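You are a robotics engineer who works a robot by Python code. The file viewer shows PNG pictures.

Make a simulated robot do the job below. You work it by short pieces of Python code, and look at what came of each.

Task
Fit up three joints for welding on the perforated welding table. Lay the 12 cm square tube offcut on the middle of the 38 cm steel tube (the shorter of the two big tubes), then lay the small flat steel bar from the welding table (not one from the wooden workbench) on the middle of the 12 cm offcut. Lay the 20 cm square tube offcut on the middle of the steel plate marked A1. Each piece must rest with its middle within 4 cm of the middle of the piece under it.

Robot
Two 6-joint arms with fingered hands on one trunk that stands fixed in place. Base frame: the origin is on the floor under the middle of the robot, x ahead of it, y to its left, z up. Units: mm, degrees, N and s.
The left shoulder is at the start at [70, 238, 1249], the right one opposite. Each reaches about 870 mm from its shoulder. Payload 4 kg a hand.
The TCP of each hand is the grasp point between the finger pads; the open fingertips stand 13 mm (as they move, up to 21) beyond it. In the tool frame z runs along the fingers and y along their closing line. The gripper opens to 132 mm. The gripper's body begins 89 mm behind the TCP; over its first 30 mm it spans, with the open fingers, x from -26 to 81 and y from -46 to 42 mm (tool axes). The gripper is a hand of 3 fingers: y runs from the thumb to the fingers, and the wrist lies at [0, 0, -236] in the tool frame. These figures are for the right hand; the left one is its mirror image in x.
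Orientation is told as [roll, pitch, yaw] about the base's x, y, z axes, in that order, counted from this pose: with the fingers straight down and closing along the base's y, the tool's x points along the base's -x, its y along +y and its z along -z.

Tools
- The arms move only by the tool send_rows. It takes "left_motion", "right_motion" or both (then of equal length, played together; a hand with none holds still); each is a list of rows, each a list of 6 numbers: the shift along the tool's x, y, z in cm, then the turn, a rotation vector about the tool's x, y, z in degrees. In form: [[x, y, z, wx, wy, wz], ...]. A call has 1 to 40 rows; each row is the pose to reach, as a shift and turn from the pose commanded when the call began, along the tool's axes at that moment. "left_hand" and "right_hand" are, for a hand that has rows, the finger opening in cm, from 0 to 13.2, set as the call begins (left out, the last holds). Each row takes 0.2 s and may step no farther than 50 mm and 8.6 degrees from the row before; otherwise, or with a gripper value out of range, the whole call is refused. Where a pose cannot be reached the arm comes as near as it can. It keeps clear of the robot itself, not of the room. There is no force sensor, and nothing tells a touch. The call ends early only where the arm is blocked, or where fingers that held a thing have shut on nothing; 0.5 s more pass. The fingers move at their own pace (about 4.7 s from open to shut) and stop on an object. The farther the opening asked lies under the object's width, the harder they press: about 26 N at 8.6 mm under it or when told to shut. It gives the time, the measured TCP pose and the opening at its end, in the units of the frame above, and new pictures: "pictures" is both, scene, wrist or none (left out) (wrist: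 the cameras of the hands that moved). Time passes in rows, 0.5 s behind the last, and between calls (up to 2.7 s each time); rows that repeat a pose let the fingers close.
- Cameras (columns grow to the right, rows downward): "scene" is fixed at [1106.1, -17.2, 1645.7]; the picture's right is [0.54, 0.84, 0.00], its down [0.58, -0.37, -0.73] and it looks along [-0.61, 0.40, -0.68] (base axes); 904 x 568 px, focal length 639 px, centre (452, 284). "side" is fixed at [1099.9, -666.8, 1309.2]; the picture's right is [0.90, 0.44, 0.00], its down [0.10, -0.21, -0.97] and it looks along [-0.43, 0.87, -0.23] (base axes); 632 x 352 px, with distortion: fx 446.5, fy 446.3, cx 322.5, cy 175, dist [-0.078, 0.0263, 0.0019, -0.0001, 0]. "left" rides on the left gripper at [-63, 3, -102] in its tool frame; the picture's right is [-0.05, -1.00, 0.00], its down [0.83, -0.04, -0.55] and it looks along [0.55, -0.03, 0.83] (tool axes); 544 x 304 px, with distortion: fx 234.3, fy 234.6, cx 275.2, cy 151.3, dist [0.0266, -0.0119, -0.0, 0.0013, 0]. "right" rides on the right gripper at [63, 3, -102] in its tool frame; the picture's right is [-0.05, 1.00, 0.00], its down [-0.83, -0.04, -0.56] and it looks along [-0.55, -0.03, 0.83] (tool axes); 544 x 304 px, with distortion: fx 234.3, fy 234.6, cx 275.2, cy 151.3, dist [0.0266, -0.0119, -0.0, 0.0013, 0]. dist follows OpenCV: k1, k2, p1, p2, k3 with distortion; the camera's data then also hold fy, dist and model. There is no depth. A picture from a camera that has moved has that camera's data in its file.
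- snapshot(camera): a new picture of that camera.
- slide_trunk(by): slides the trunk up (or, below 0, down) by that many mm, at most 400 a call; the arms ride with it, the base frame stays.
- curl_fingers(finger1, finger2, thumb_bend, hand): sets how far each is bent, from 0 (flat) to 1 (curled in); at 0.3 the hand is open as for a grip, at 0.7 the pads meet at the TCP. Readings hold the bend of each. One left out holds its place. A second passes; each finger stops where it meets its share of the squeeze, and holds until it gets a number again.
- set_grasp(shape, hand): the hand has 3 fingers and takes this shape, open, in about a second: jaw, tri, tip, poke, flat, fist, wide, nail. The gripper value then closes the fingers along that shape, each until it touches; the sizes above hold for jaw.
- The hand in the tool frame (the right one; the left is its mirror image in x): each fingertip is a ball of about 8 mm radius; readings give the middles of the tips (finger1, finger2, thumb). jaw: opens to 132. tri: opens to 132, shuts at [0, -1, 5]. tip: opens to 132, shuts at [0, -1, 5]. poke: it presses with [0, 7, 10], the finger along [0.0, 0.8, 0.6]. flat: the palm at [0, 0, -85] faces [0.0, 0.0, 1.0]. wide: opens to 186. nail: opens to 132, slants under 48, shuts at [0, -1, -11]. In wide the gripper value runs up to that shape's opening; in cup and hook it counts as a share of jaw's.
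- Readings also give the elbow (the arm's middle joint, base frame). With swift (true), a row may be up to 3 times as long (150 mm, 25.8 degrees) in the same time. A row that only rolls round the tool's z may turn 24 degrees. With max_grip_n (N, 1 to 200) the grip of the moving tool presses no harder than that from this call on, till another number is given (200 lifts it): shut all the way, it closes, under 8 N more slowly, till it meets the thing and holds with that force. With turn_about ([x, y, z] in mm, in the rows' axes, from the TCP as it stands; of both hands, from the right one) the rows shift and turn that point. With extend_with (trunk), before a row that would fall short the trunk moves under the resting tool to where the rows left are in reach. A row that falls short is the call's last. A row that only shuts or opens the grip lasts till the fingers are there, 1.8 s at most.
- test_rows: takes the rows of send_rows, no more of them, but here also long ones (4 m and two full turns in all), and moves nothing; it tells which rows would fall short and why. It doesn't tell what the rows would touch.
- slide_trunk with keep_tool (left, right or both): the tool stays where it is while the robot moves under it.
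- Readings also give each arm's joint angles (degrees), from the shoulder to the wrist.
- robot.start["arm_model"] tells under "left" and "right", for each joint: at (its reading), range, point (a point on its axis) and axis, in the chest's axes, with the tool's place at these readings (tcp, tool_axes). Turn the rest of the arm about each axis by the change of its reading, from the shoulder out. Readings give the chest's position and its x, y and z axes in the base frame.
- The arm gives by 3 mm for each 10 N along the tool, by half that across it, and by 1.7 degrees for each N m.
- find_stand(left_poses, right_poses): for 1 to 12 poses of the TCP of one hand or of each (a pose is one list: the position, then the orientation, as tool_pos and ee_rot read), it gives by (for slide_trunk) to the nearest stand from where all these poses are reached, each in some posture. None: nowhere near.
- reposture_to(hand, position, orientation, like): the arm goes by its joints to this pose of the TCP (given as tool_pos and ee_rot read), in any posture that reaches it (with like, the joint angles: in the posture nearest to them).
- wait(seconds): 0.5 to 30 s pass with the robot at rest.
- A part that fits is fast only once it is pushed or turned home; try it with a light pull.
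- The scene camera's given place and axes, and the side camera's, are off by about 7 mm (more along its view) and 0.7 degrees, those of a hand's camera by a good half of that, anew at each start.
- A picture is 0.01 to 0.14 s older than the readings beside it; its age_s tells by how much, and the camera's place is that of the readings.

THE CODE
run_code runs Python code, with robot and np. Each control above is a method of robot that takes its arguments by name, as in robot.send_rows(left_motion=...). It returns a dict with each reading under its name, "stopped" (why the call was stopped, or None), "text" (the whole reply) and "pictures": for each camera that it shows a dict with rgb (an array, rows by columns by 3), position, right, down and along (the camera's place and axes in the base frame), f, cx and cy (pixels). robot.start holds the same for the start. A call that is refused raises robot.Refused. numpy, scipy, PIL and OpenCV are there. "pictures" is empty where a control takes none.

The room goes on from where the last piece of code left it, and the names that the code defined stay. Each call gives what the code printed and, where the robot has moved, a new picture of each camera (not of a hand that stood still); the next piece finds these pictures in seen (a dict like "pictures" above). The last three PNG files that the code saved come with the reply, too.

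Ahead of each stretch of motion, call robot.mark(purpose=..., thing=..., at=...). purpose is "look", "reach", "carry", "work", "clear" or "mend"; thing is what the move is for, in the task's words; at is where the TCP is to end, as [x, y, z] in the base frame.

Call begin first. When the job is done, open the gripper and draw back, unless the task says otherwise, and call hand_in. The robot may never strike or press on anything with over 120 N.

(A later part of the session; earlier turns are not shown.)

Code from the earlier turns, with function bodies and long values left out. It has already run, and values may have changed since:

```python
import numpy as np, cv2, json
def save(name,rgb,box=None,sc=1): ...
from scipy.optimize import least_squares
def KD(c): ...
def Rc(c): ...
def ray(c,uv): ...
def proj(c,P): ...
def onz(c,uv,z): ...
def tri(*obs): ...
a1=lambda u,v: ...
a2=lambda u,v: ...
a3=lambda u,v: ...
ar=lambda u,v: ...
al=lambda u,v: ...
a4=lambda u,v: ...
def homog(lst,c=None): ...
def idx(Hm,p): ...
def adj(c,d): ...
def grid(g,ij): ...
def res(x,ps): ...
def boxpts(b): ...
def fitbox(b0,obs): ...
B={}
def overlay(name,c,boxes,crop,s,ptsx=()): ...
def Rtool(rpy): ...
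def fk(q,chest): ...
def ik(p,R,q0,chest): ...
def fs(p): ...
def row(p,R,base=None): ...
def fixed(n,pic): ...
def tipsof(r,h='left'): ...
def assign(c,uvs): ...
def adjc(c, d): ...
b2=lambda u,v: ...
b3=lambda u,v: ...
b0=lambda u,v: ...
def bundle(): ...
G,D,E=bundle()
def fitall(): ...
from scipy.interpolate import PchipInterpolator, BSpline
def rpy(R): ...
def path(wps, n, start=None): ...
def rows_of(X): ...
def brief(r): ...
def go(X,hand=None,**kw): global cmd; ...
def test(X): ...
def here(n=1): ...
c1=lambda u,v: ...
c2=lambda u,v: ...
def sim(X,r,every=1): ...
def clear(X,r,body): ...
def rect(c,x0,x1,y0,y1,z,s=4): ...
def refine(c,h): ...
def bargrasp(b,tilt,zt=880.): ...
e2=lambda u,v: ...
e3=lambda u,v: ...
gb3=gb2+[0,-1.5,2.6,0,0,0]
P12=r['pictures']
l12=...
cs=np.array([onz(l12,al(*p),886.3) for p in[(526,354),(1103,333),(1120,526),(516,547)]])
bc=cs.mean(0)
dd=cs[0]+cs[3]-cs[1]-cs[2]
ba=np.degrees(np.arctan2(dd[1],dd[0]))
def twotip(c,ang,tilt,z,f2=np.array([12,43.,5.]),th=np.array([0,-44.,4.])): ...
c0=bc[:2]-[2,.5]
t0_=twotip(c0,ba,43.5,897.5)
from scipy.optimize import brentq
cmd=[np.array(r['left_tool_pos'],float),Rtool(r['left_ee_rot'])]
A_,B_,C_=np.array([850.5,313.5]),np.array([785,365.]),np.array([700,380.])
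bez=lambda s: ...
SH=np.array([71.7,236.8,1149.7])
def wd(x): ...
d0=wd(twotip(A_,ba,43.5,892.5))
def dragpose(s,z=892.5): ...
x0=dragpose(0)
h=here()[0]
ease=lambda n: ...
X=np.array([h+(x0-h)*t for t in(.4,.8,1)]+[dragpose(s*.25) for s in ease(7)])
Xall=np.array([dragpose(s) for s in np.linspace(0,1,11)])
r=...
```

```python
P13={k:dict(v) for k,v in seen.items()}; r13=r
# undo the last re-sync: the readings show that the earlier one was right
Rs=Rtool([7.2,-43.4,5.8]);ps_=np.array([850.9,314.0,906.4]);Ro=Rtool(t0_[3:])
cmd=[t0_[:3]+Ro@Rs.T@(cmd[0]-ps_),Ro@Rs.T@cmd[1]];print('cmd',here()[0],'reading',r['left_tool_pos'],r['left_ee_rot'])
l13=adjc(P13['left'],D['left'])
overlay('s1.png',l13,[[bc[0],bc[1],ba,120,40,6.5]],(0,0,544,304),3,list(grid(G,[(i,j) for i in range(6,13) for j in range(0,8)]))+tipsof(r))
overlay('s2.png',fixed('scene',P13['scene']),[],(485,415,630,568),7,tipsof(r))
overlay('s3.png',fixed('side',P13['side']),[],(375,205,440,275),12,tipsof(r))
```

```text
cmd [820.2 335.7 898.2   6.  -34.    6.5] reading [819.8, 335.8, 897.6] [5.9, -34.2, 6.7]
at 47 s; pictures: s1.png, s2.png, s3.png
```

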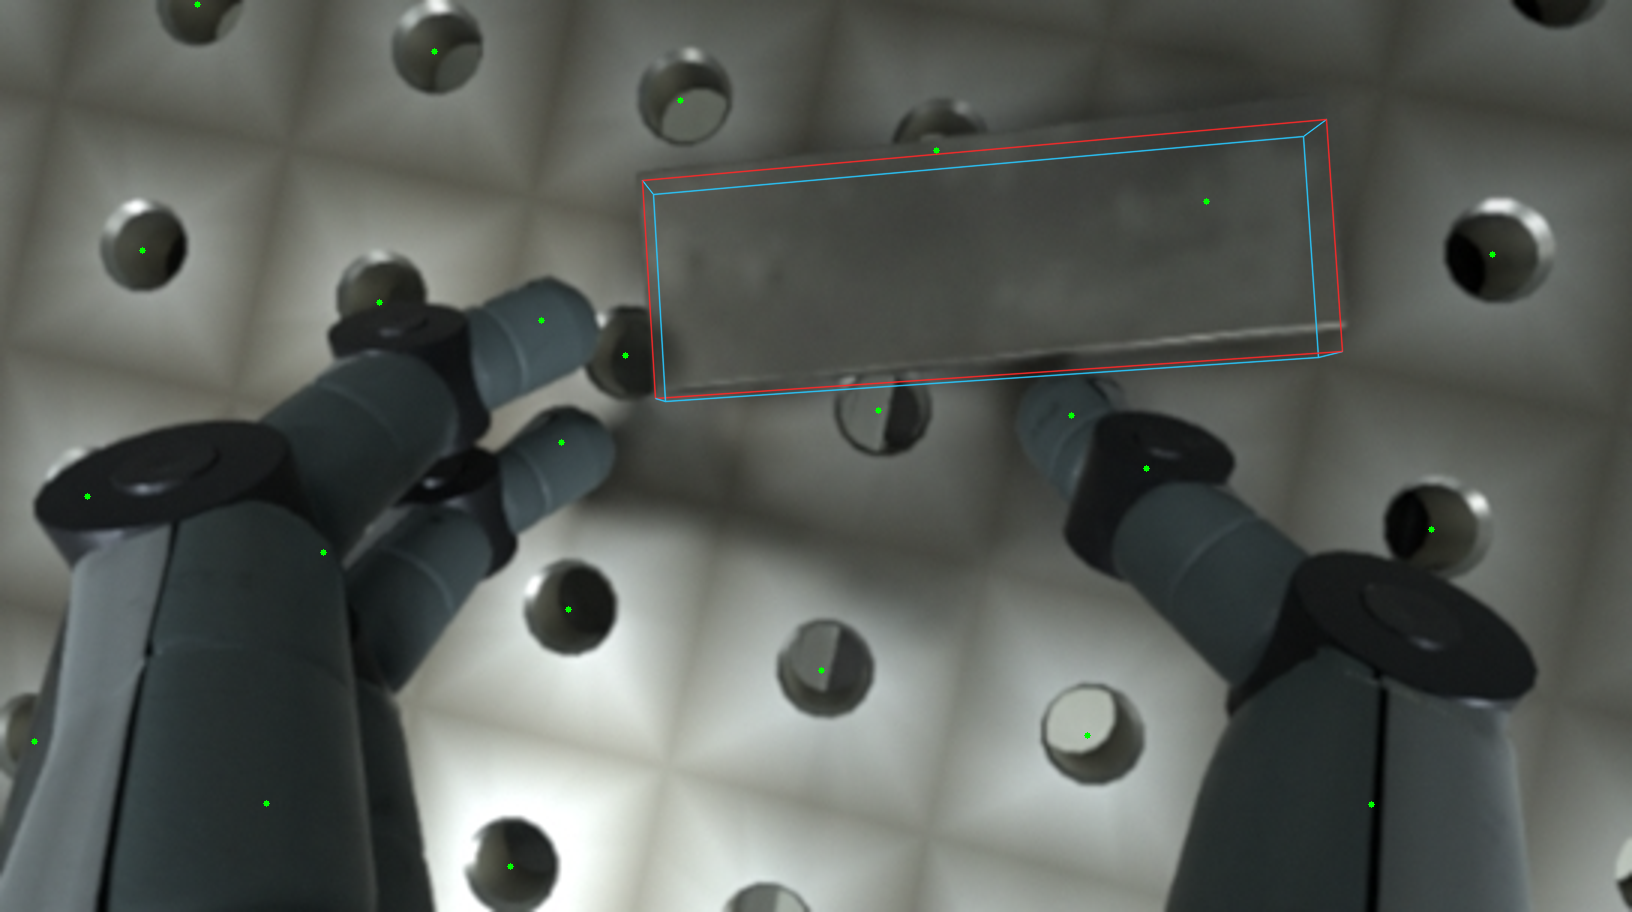

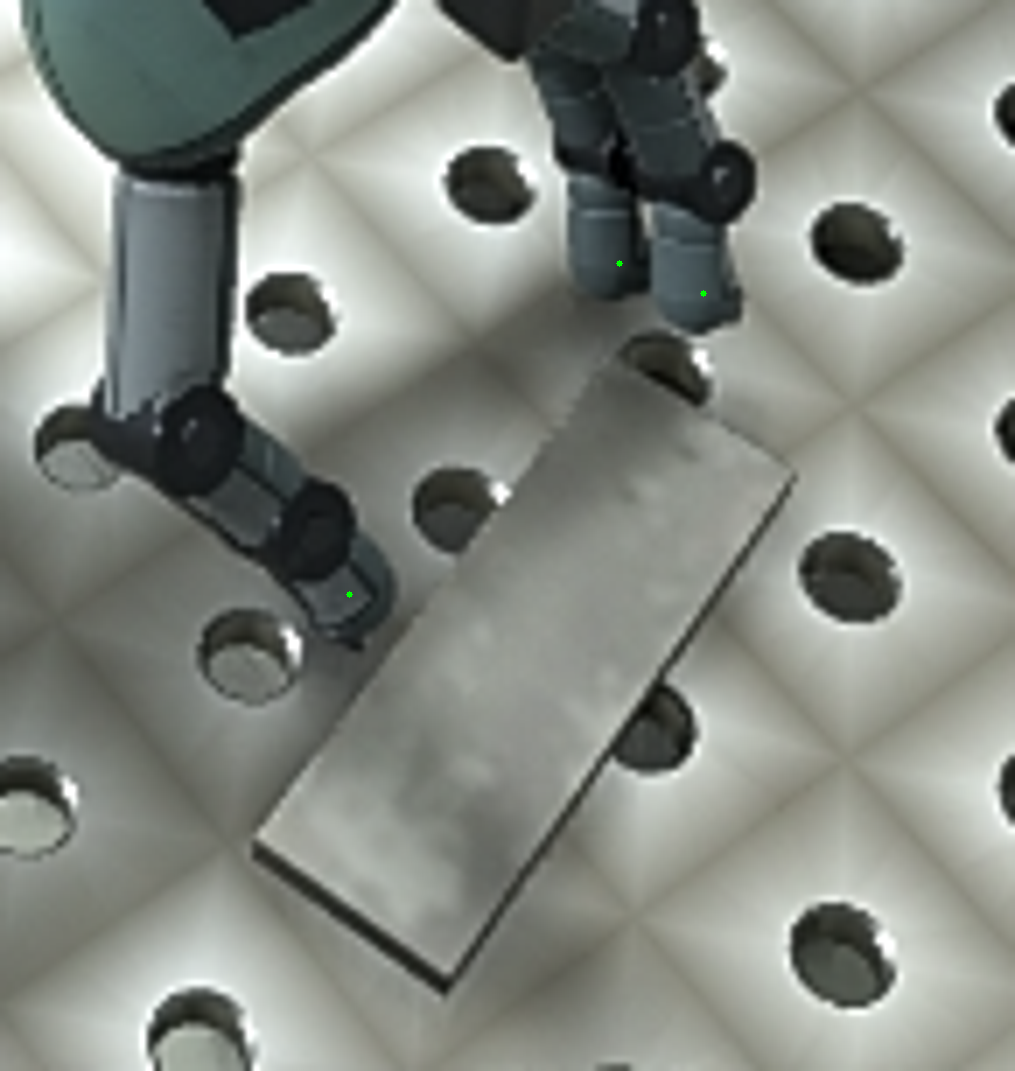

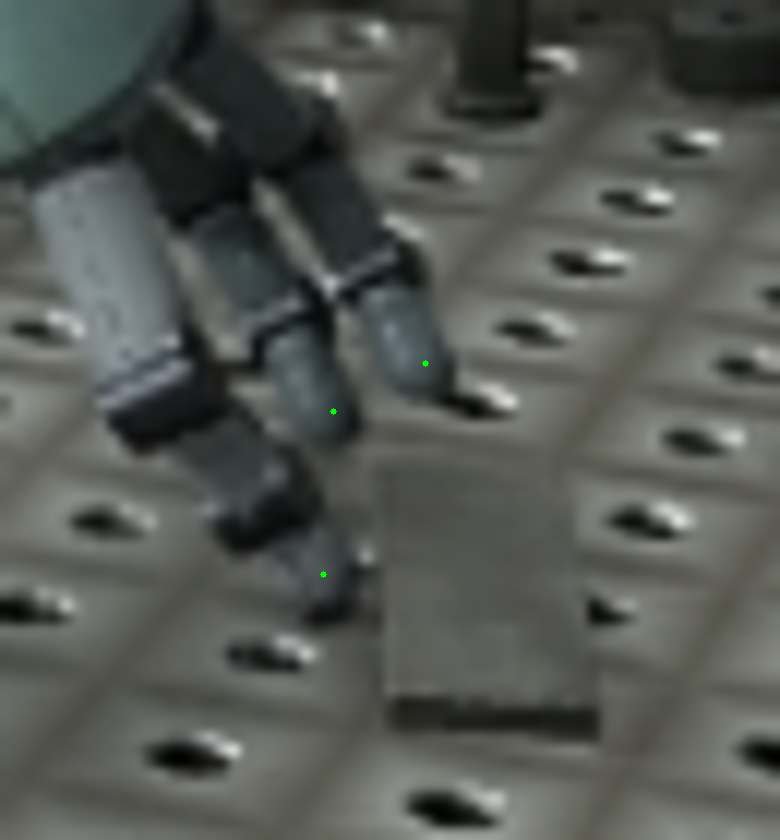

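```python
l13=refine(l13,assign(l13,[al(*p) for p in [(437,46),(685,96),(144,245),(1499,250),(570,607),(825,668),(1093,733),(513,865)]]))
cs=np.array([onz(l13,al(*p),886.3) for p in[(641,172),(1326,95),(1346,323),(659,388)]]);bc=cs.mean(0);dd=cs[0]+cs[3]-cs[1]-cs[2];ba=np.degrees(np.arctan2(dd[1],dd[0]));print(cs,bc,ba)
def nrm(a): return np.array([np.sin(np.radians(a)),-np.cos(np.radians(a))])
def hookpose(c,a,off,z,want):
    p=np.array(c[:2])+off*nrm(a)
    t=brentq(lambda t:wd(twotip(p,a,t,z))-want,0,70);return twotip(p,a,t,z)
ubv=np.array([np.cos(np.radians(ba)),np.sin(np.radians(ba))])
hk=hookpose(bc[:2]-3*ubv,ba,35,890.2,631);print(hk)
# rake path: the bar turns as it goes, so the push stays nearly square to its edge
N=200;ang=np.linspace(ba,48,N+1);ang=ba+(50-ba)*(1-(1-np.linspace(0,1,N+1))**1.25)
head=np.radians(ang+90-6);Ltot=184
cen=bc[:2]-3*ubv+np.r_[[[0,0]],np.cumsum(np.c_[np.cos(head),np.sin(head)][:-1]*Ltot/N,0)]
for i in range(0,N+1,20):
    x=hookpose(cen[i],ang[i],29,890.2,629-12*i/N);bp=boxpts([*cen[i],ang[i],120,40,6])
    print(cen[i],round(ang[i]),x,'near corner',bp[(-1,1,0)][:2],'dist',np.linalg.norm(cen[i]-SH[:2]).round())
h=here()[0]
X=path([h+[2,-2,24,0,-2,0],hk+[-4,-1,24,0,0,0],hk],12)
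if test(X):
    robot.mark(purpose="mend",thing="small flat steel bar",at=hk[:3].round().tolist())
    r=go(X);print(tipsof(r))
```

```text
cam corr [-0.9  0.7  0.5  0.1  0.  -0.1] 1.4795858878864292
[[855.9 377.  886.3]
 [891.5 262.5 886.3]
 [854.  251.1 886.3]
 [818.2 365.2 886.3]] [854.9 313.9 886.3] 107.35274065889887
[887.8 320.7 897.5  16.7 -64.6  -0.5]
[855.8 311.1] 107 [882.5 319.1 897.6  14.3 -60.9   1.6] near corner [854.6 247.8] dist 788.0
[837.6 308.5] 100 [866.7 313.5 897.7   9.3 -49.   -1.4] near corner [828.6 245.9] dist 769.0
[819.2 308.2] 93 [849.6 309.7 897.6   7.4 -42.   -6.9] near corner [802.8 247.1] dist 751.0
[800.9 310.1] 87 [831.9 308.  897.4   6.2 -36.9 -12.9] near corner [777.5 251.3] dist 733.0
[783. 314.] 80 [814.  308.3 897.3   5.4 -32.7 -18.8] near corner [753.1 258.2] dist 715.0
[765.5 319.9] 74 [796.2 310.8 897.1   4.7 -29.2 -24.7] near corner [729.9 267.7] dist 699.0
[748.8 327.6] 68 [778.8 315.3 896.9   4.1 -26.  -30.3] near corner [708.  279.3] dist 683.0
[733.  336.9] 63 [761.9 321.6 896.7   3.7 -23.  -35.7] near corner [687.7 292.7] dist 669.0
[718.  347.6] 58 [745.8 329.7 896.5   3.2 -20.3 -40.6] near corner [669.  307.6] dist 656.0
[704.  359.6] 53 [730.6 339.3 896.3   2.8 -17.5 -44.9] near corner [652.1 323.5] dist 644.0
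[690.9 372.5] 50 [716.5 350.6 896.1   2.4 -14.7 -48. ] near corner [637.  339.4] dist 634.0
every row is in reach
left fingertips at the last pose, as now bent (base frame): [[885.0, 363.0, 911.0], [875.0, 363.0, 889.0], [901.0, 279.0, 890.0]]
t 50.1 stopped None pos [886.3, 318.7, 897.8] rot [16.0, -64.6, -0.1] w 69.1 
 tips [[-12.0, 42.9, 4.7], [11.3, 43.5, 5.3], [0.4, -43.0, 4.4]] bend [0.49, 0.49, 0.49] 
 q [59.5, 1.5, 0.0, 33.3, -28.8, -31.4, 115.3] elbow [363.0, 247.0, 1012.8] chest [4.9, 0.3, 1149.2]
[array([884.9, 361.2, 911.8]), array([875.3, 362. , 890.6]), array([900.6, 278.6, 890.5])]
at 50 s; pictures: scene, left, side
```

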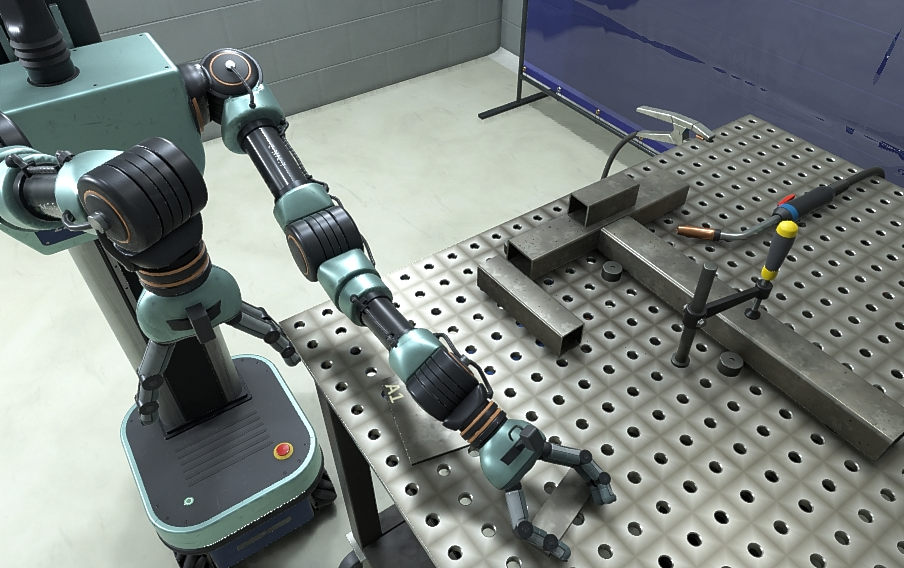

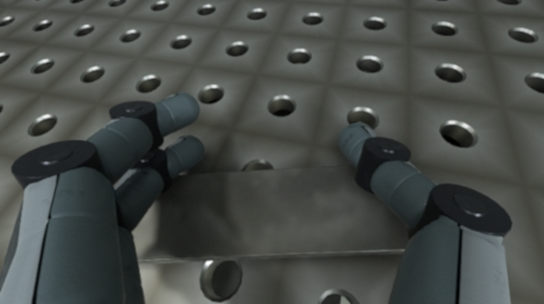

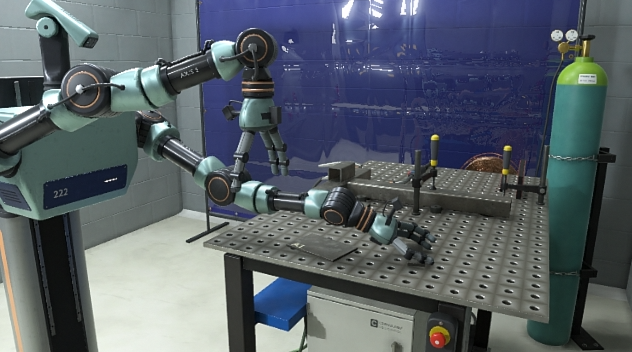

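```python
P14={k:dict(v) for k,v in seen.items()}; r14=r
def uv_(a): return np.array([np.cos(np.radians(a)),np.sin(np.radians(a))])
def poly(b): p=boxpts(b);return np.array([p[k][:2] for k in[(-1,-1,0),(1,-1,0),(1,1,0),(-1,1,0)]],np.float32)
def gap(b1,b2):
    A,Bb=poly(b1),poly(b2);return -max([cv2.pointPolygonTest(A,tuple(map(float,p)),True) for p in Bb]+[cv2.pointPolygonTest(Bb,tuple(map(float,p)),True) for p in A])
# edge midpoint runs square to the edge; turn rate as a function of distance
def rake(L1=14,L2=78,aend=54,Ltot=215):
    ss=np.arange(0,Ltot+.1,.5);t=np.clip((ss-L1)/(L2-L1),0,1);a=ba+(aend-ba)*t
    from scipy.ndimage import gaussian_filter1d
    a=gaussian_filter1d(a,8,mode='nearest')
    e=bc[:2]-3*ubv+20*nrm(ba)-np.r_[[[0,0]],np.cumsum([nrm(x)*.5 for x in a[:-1]],0)]
    return ss,np.array([p-20*nrm(x) for p,x in zip(e,a)]),a
ss,cen,ang=rake()
for i in range(0,len(ss),24):
    x=hookpose(cen[i],ang[i],29,890.2,637-17*min(1,ss[i]/215)**2);bb=[*(cen[i]+3*uv_(ang[i])),ang[i],120,40,6]
    print(ss[i],cen[i],round(ang[i]),x,'gap plate',round(gap(bb,B['pl'])),'t20',round(gap(bb,B['t20'])),'dist',np.linalg.norm(cen[i]-SH[:2]).round())
save('s3.png',P14['side']['rgb'],(375,205,450,280),12)
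save('s1.png',P14['left']['rgb'],None,3)
```

```text
0.0 [855.8 311.1] 107 [883.2 319.3 897.7  11.6 -55.3   3.9] gap plate 118 t20 190 dist 788.0
12.0 [844.3 307.7] 107 [872.6 315.9 897.7   9.4 -49.2   5. ] gap plate 106 t20 183 dist 776.0
24.0 [832.  307.5] 99 [862.  311.9 897.6   7.6 -43.1  -1.5] gap plate 96 t20 177 dist 764.0
36.0 [819.8 310.1] 89 [850.6 309.3 897.5   6.7 -39.2 -10.9] gap plate 81 t20 172 dist 752.0
48.0 [808.3 314.8] 79 [838.7 308.6 897.4   6.2 -37.2 -20.6] gap plate 64 t20 167 dist 741.0
60.0 [797.7 321.4] 69 [826.6 310.  897.4   6.2 -37.  -30.6] gap plate 43 t20 164 dist 731.0
72.0 [788.4 329.7] 59 [814.6 313.7 897.5   6.7 -39.4 -40.8] gap plate 24 t20 162 dist 723.0
84.0 [779.5 337.9] 54 [804.  319.7 897.5   7.  -40.5 -46. ] gap plate 19 t20 155 dist 715.0
96.0 [769.8 345. ] 54 [794.7 326.5 897.4   6.2 -36.9 -45.6] gap plate 19 t20 143 dist 706.0
108.0 [760.1 352.1] 54 [785.3 333.3 897.3   5.5 -33.6 -45.2] gap plate 19 t20 131 dist 698.0
120.0 [750.4 359.1] 54 [775.9 340.1 897.1   4.9 -30.5 -44.9] gap plate 19 t20 119 dist 690.0
132.0 [740.6 366.2] 54 [766.5 347.  897.    4.4 -27.6 -44.7] gap plate 20 t20 107 dist 681.0
144.0 [730.9 373.2] 54 [757.1 353.8 896.8   4.  -24.9 -44.5] gap plate 24 t20 95 dist 673.0
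156.0 [721.2 380.3] 54 [747.6 360.7 896.7   3.5 -22.3 -44.4] gap plate 29 t20 83 dist 665.0
168.0 [711.5 387.3] 54 [738.1 367.6 896.5   3.1 -19.8 -44.2] gap plate 34 t20 71 dist 657.0
180.0 [701.8 394.4] 54 [728.6 374.5 896.3   2.8 -17.4 -44.1] gap plate 38 t20 59 dist 650.0
192.0 [692.1 401.4] 54 [719.1 381.4 896.1   2.4 -15.1 -44. ] gap plate 43 t20 47 dist 642.0
204.0 [682.4 408.5] 54 [709.6 388.3 895.9   2.1 -12.8 -44. ] gap plate 48 t20 35 dist 634.0
at 50 s; pictures: s3.png, s1.png
```

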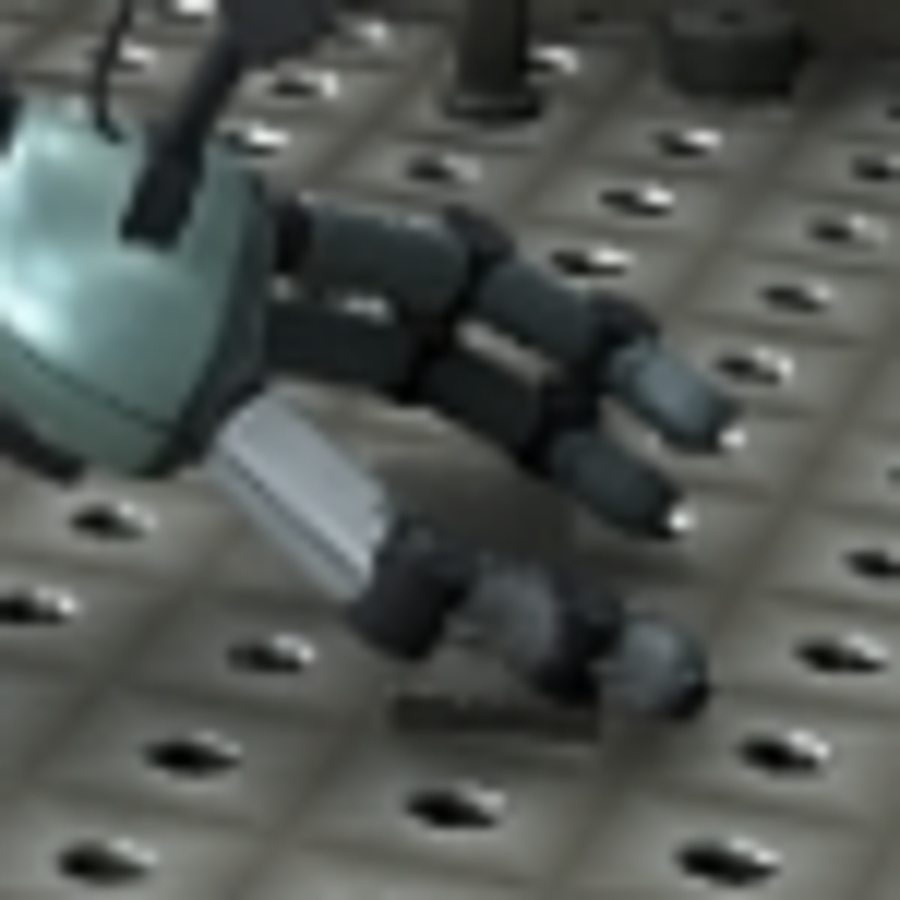

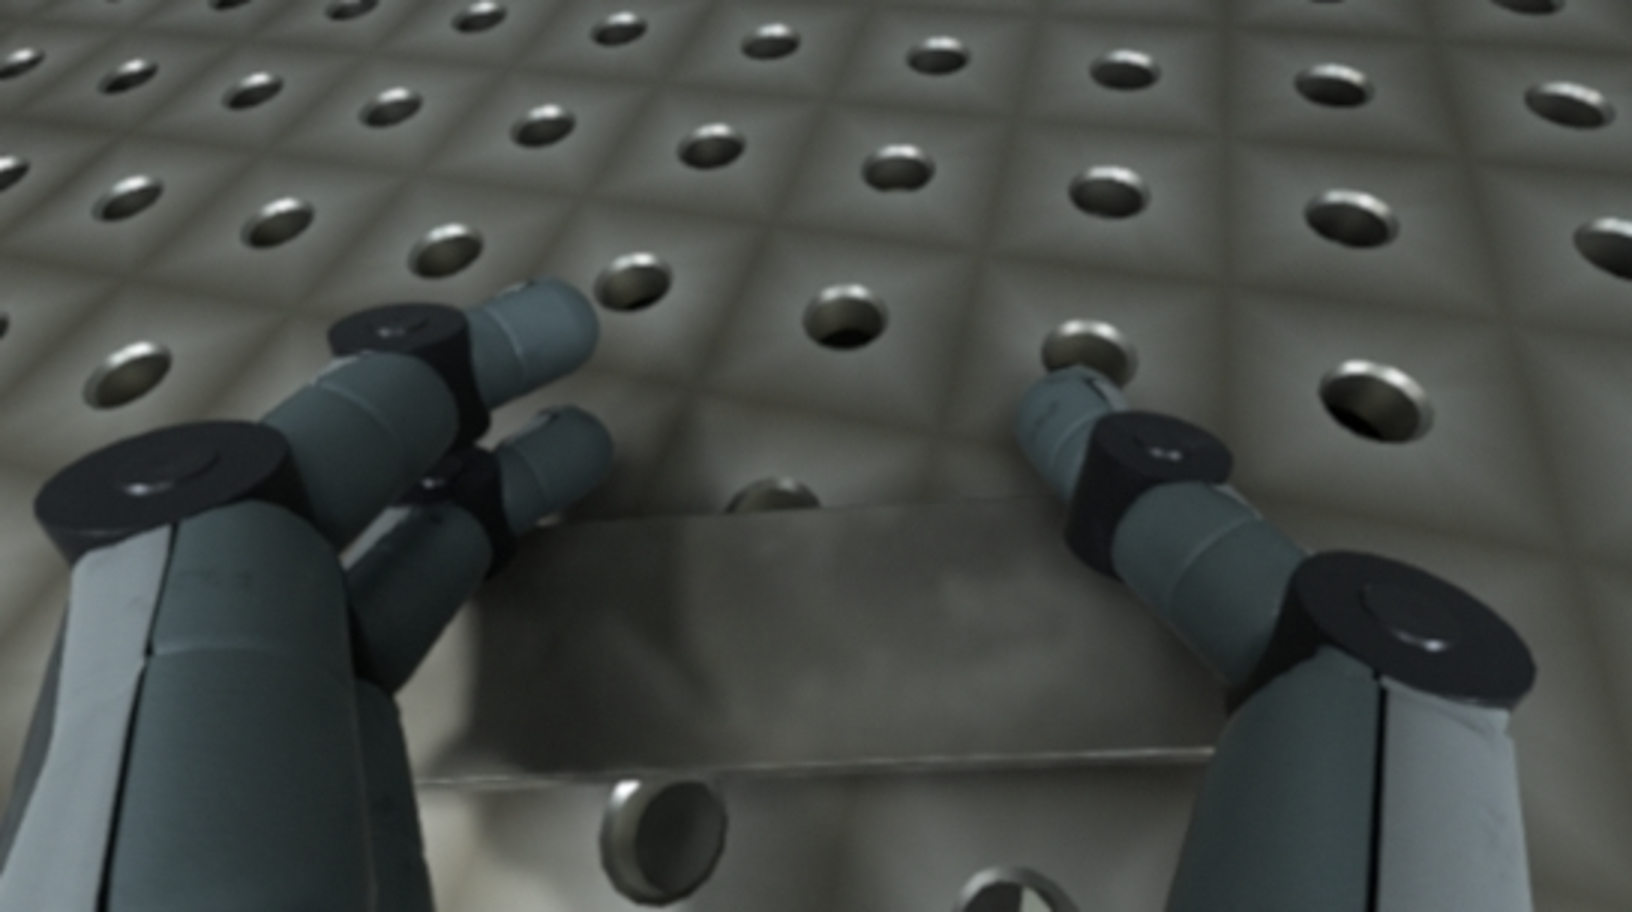

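```python
tiltf=PchipInterpolator([-6,0,12,24,40,60,84,108,144,180,210],[64.6,57,50.5,46,43,41.5,40.5,34,25,17.5,12])
zf=PchipInterpolator([-6,0,60,210],[890.2,889.5,889.8,891])
def rakepose(s,du=0,dz=0):
    sp=max(s,0);c=np.array([np.interp(sp,ss,cen[:,k]) for k in(0,1)]);a=np.interp(sp,ss,ang)
    return twotip(c+(29-min(s,0))*nrm(a)+du*uv_(a),a,float(tiltf(s)),float(zf(s))+dz)
def resample(Xd,n):
    d=np.diff(Xd,axis=0);L=np.r_[0,np.cumsum(np.sqrt((d[:,:3]**2).sum(1)+((1.5*d[:,3:])**2).sum(1))+1e-9)]
    return np.array([np.interp(ease(n)*L[-1],L,Xd[:,i]) for i in range(6)]).T
X=resample(np.array([rakepose(s) for s in np.linspace(-6,56,63)]),14)
if test(X):
    robot.mark(purpose="work",thing="small flat steel bar",at=[707,390,897])
    r=go(X);print(X[-1],tipsof(r))
```

```text
every row is in reach
left fingertips at the last pose, as now bent (base frame): [[856.0, 343.0, 905.0], [841.0, 352.0, 889.0], [814.0, 269.0, 889.0]]
t 53.3 stopped None pos [827.7, 309.1, 897.9] rot [6.9, -41.7, -27.7] w 70.9 
 tips [[-12.0, 42.9, 4.7], [11.3, 43.5, 5.3], [-0.3, -45.4, 4.3]] bend [0.49, 0.49, 0.48] 
 q [63.0, 11.6, 0.0, 39.7, 24.6, -65.1, 53.8] elbow [363.7, 301.7, 1035.2] chest [4.9, 0.2, 1149.2]
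[830.  309.5 897.1   7.3 -41.7 -27.9] [array([855.4, 343.3, 906.2]), array([840.6, 351.8, 890.4]), array([812.9, 266.5, 890.8])]
at 53 s; pictures: scene, left, side
```

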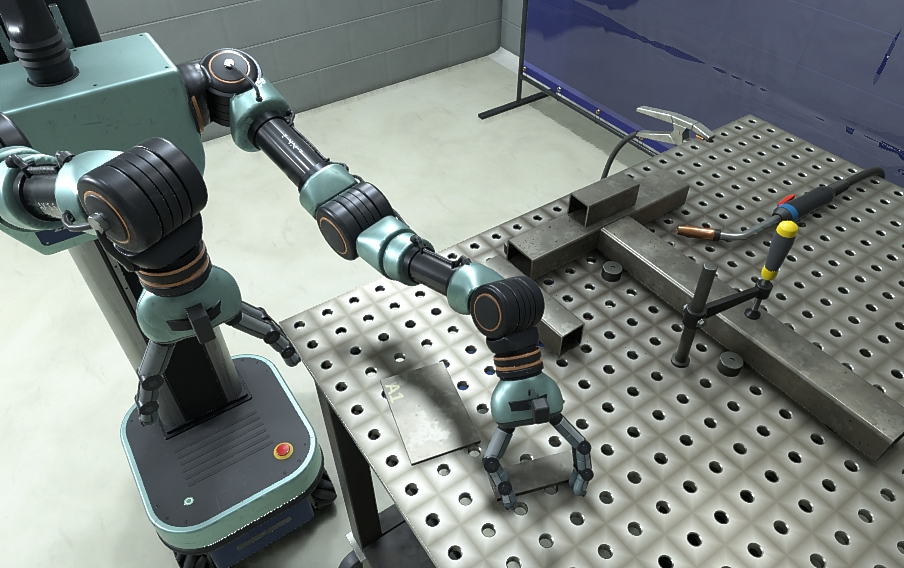

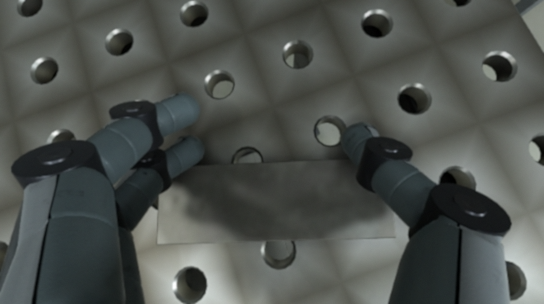

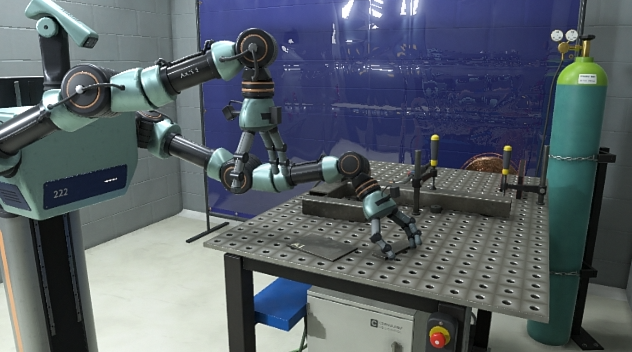

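```python
P15={k:dict(v) for k,v in seen.items()}; r15=r
l15=adjc(P15['left'],D['left'])
l15=refine(l15,assign(l15,[(43.5,69.5),(119,41.5),(193.5,13),(219.5,84),(297.5,54),(377,23),(414,99),(499,65.5),(190,284)]))
n1,n2=onz(l15,(156.5,244),886.3),onz(l15,(395,237),886.3);a_=np.degrees(np.arctan2(*(n1-n2)[1::-1]));c_=(n1+n2)[:2]/2+20*nrm(a_)
cp=np.array([np.interp(56,ss,cen[:,k]) for k in(0,1)]);ap=np.interp(56,ss,ang)
du,dn=(c_-cp)@uv_(ap),(c_-cp)@nrm(ap);print(c_,a_,np.linalg.norm(n1-n2),'plan',cp,ap,'du,dn',du,dn)
gmin=min(gap([*(cen[i]+du*uv_(ang[i])+dn*nrm(ang[i])),ang[i],120,40,6],B['pl']) for i in range(112,len(ss),4));print('least gap to plate',gmin)
if gmin>11:
    X=resample(np.array([rakepose(s,dz=.5*min(1,(s-56)/20)) for s in np.linspace(56,204,75)]),20)
    if test(X):
        r=go(X);print(X[-1],tipsof(r))
```

```text
cam corr [ 0.8  0.5 -0.2 -0.2  0.2  0.1] 3.9336936574109345
[799.9 318.7] 71.69120916335675 120.59028162540703 plan [801.1 319. ] 72.34000460149649 du,dn -0.677088921059269 -1.0395680219864836
least gap to plate 14.861317120485447
every row is in reach
left fingertips at the last pose, as now bent (base frame): [[747.0, 410.0, 896.0], [730.0, 427.0, 891.0], [678.0, 355.0, 891.0]]
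t 57.7 stopped None pos [707.6, 388.2, 895.8] rot [1.9, -13.1, -43.9] w 70.1 
 tips [[-12.0, 42.9, 4.7], [11.3, 43.5, 5.3], [-0.2, -43.7, 4.1]] bend [0.49, 0.49, 0.49] 
 q [66.4, 18.2, 0.0, 41.6, 17.8, -99.8, 34.5] elbow [359.6, 336.5, 1055.2] chest [5.4, 0.5, 1149.1]
[709.6 388.3 897.2   2.2 -13.  -44. ] [array([746.4, 410.6, 895.3]), array([730.6, 426.7, 889.5]), array([678.5, 355.8, 890.4])]
at 58 s; pictures: scene, left, side
```

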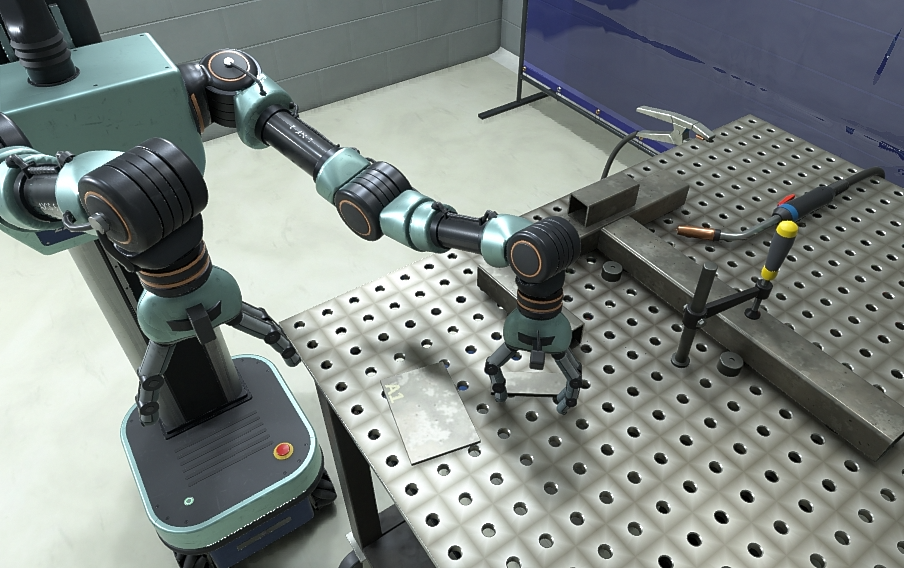

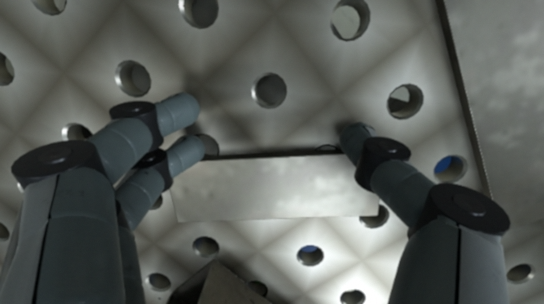

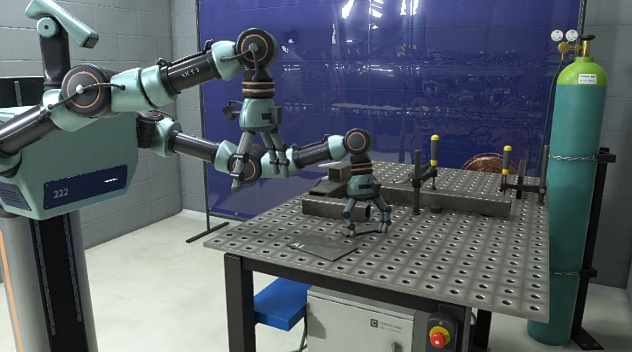

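```python
P16={k:dict(v) for k,v in seen.items()}; r16=r
l16=adjc(P16['left'],D['left'])
l16=refine(l16,assign(l16,[(133,78.5),(268.5,90),(405,101.5),(350,18),(198.5,9),(205.5,246.5),(310,255.5),(450,169),(520,274),(158,282.5)]))
n1,n2=onz(l16,(178,222.5),886.3),onz(l16,(378.5,215),886.3);ba=np.degrees(np.arctan2(*(n1-n2)[1::-1]));bc=(n1+n2)[:2]/2+20*nrm(ba)
print(bc,ba,np.linalg.norm(n1-n2),'far edge offset',(onz(l16,(270,157.5),886.3)[:2]-bc)@nrm(ba),'dist',np.linalg.norm(bc-SH[:2]))
overlay('s1.png',l16,[[*bc,ba,120,40,6.5],B['pl'],B['t20']],(0,0,544,304),3)
off=np.array([2.0,.2,1.2,0,0,0])  # my aim minus the reading, in free air
h=here()[0];hov=np.r_[bc,908,0,0,ba]+off
X1=path([h+[2,-2,22,0,0,0],[702,394,925,1,-9,-25]],6)
ok=test(np.r_[X1,path([[690,404,926,0,-3,25],hov],14,start=[X1[-1,:3],Rtool(X1[-1,3:])])])
if ok:
    robot.mark(purpose="reach",thing="small flat steel bar",at=[round(bc[0]),round(bc[1]),890])
    r=go(X1)
    r=robot.set_grasp(shape='nail',hand='left');brief(r)
    r=go(path([[690,404,926,0,-3,25],hov],14),hand=5.0);print(tipsof(r))
```

```text
cam corr [ 1.3 -0.4  0.7  0.2 -0.1  0. ] 34.26724880080432
[680.8 408.1] 53.14226166222681 121.1436968952557 far edge offset 19.820884529448556 dist 632.6852073979269
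every row is in reach
left fingertips at the last pose, as now bent (base frame): [[654.0, 443.0, 904.0], [640.0, 424.0, 904.0], [716.0, 381.0, 904.0]]
t 59.3 stopped None pos [700.4, 394.2, 924.0] rot [0.9, -9.0, -24.9] w 69.8 
 tips [[-12.0, 42.9, 4.7], [11.3, 43.5, 5.3], [-0.2, -43.7, 4.1]] bend [0.49, 0.49, 0.49] 
 q [69.4, 16.9, 0.0, 42.0, 11.2, -104.2, 53.2] elbow [369.1, 331.6, 1068.2] chest [5.3, 0.7, 1149.1]
t 60.2 stopped None pos [702.2, 394.0, 924.6] rot [0.9, -9.0, -25.1] w 131.5 
 tips [[-12.1, 73.3, 6.5], [11.9, 72.9, 6.6], [-0.4, -74.4, 5.5]] bend [0.3, 0.31, 0.31] 
 q [69.3, 16.9, 0.0, 42.1, 11.3, -104.2, 53.1] elbow [368.2, 331.1, 1071.0] chest [5.3, 0.8, 1149.1]
Traceback (most recent call last):
  File "code39", line 16, in <module>
    r=go(path([[690,404,926,0,-3,25],hov],14),hand=5.0);print(tipsof(r))
  File "code13", line 18, in go
    r=robot.send_rows(left_motion=rows_of(X),**kw); cmd=[np.array(X[-1][:3]),Rtool(X[-1][3:])]; brief(r)
Refused: row 7 steps farther than a row can; nothing moved
at 60 s; pictures: scene, left, side, s1.png
```

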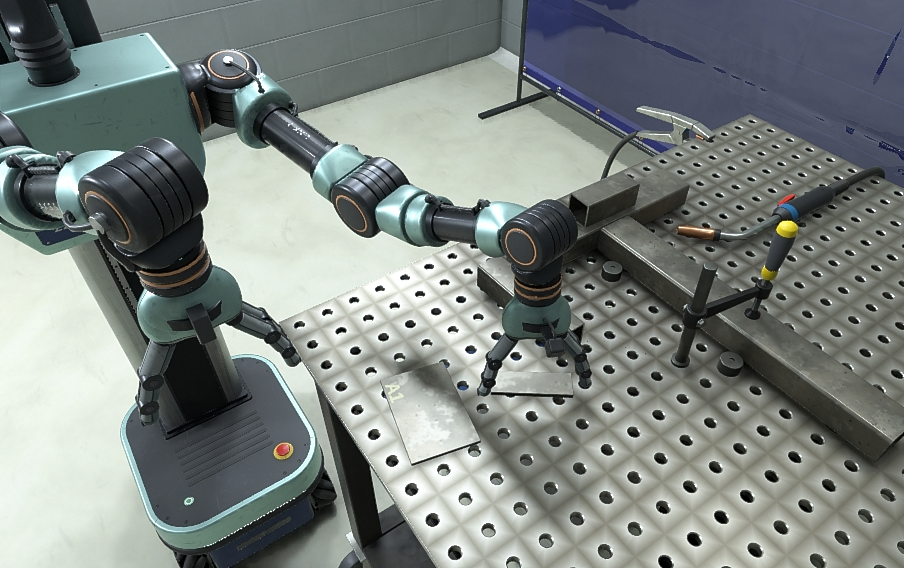

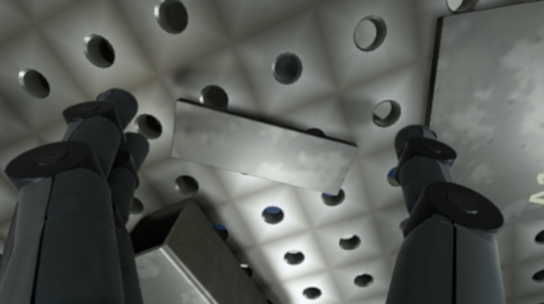

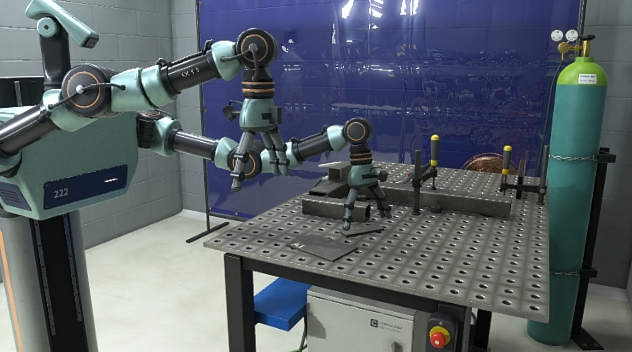

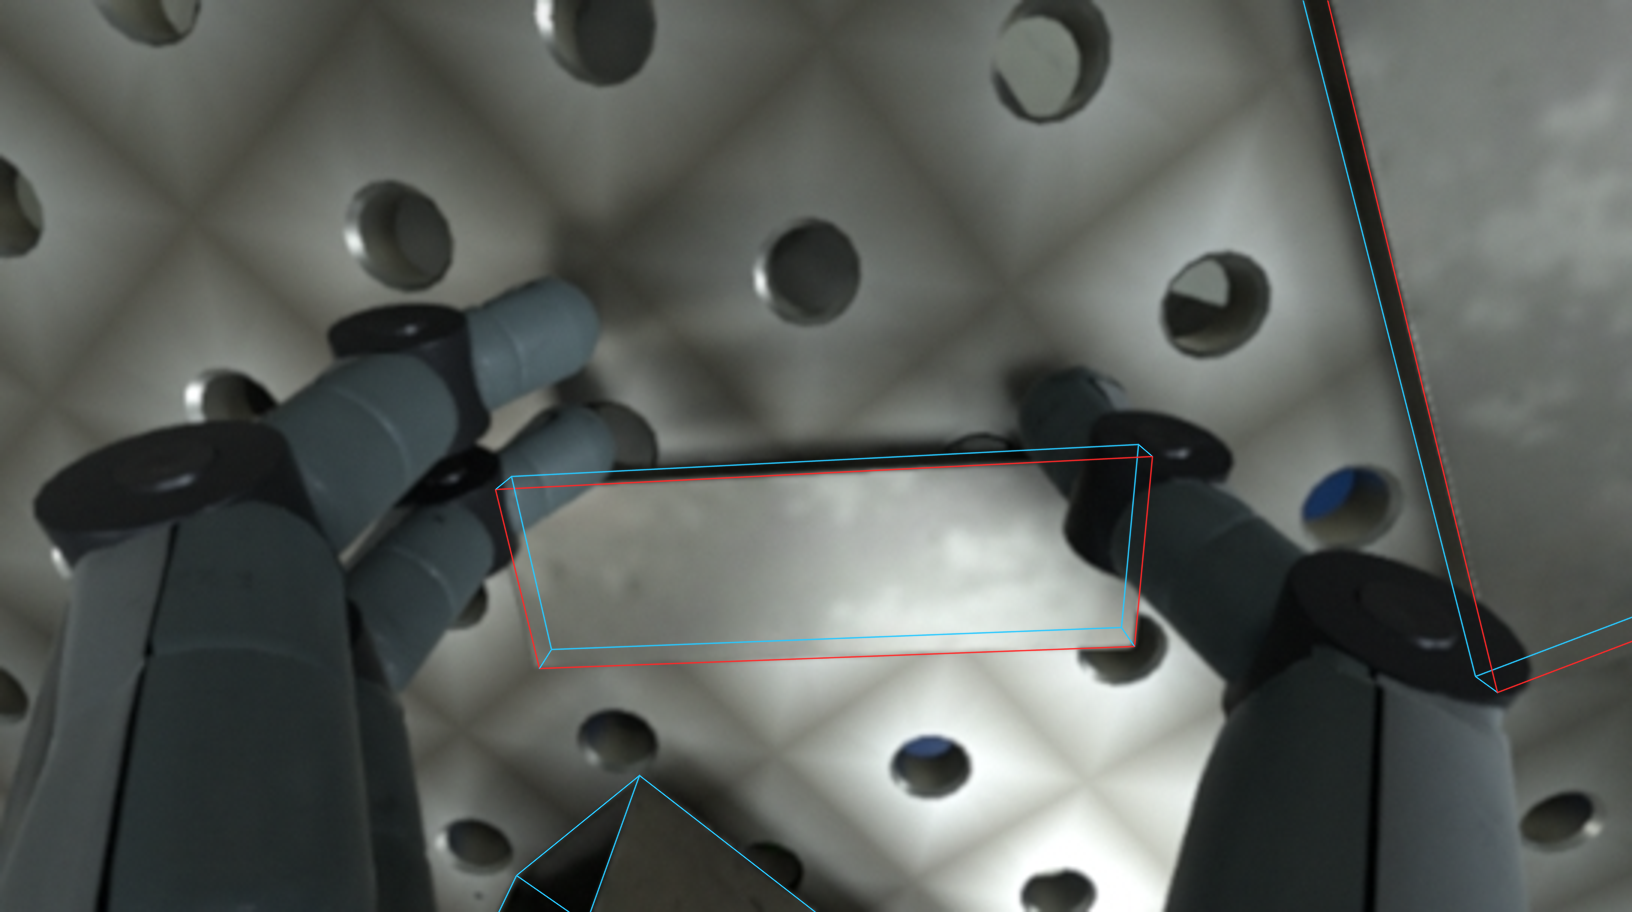

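```python
P17={k:dict(v) for k,v in seen.items()}; r17=r
l17=adjc(P17['left'],D['left'])
l17=refine(l17,assign(l17,[(34,82.5),(99,50.5),(171,15.5),(286.5,68),(369.5,33),(386,113),(186.5,185),(272.5,214.5),(350,242.5),(294,257.5)]))
cs=np.array([onz(l17,p,886.3) for p in[(176,99.5),(357,147),(336,195),(171,156)]]);bc=cs.mean(0)[:2];dd=cs[0]+cs[3]-cs[1]-cs[2];ba=np.degrees(np.arctan2(dd[1],dd[0]));print(cs,bc,ba)
off=np.array([1.2,.1,.8,0,0,0]);hov=np.r_[bc,907,0,0,ba]+off
r=go(path([[699,396,932,0,-4,25],hov],17),hand=4.8,pictures='both');print(hov,tipsof(r))
P18=r['pictures'];r18=r
save('s1.png',P18['left']['rgb'],None,3)
overlay('s2.png',fixed('scene',P18['scene']),[],(475,330,600,430),9,tipsof(r))
overlay('s3.png',fixed('side',robot.snapshot(camera='side')['pictures']['side']),[],(325,190,400,245),14,tipsof(r))
```

```text
cam corr [ 0.9  0.5  1.4  0.3 -0.  -0.1] 6.930953343070849
[[732.9 444.4 886.3]
 [661.  349.  886.3]
 [629.2 372.3 886.3]
 [701.  468.2 886.3]] [681.  408.5] 53.09524199596752
t 64.6 stopped None pos [680.5, 408.7, 909.3] rot [0.1, 0.0, 53.1] w 48.9 
 tips [[-12.2, 32.9, -11.7], [11.7, 31.9, -10.8], [-0.1, -32.7, -12.5]] bend [0.59, 0.59, 0.42] 
 q [74.3, 16.1, 0.0, 30.1, 4.3, -104.7, 128.6] elbow [376.1, 325.4, 1095.0] chest [5.3, 0.7, 1149.1]
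[682.2 408.6 907.8   0.    0.   53.1] [array([661.5, 438.2, 921.1]), array([648. , 418.5, 920.2]), array([706.7, 389.1, 921.7])]
at 65 s; pictures: scene, left, side, s1.png, s2.png, s3.png
```

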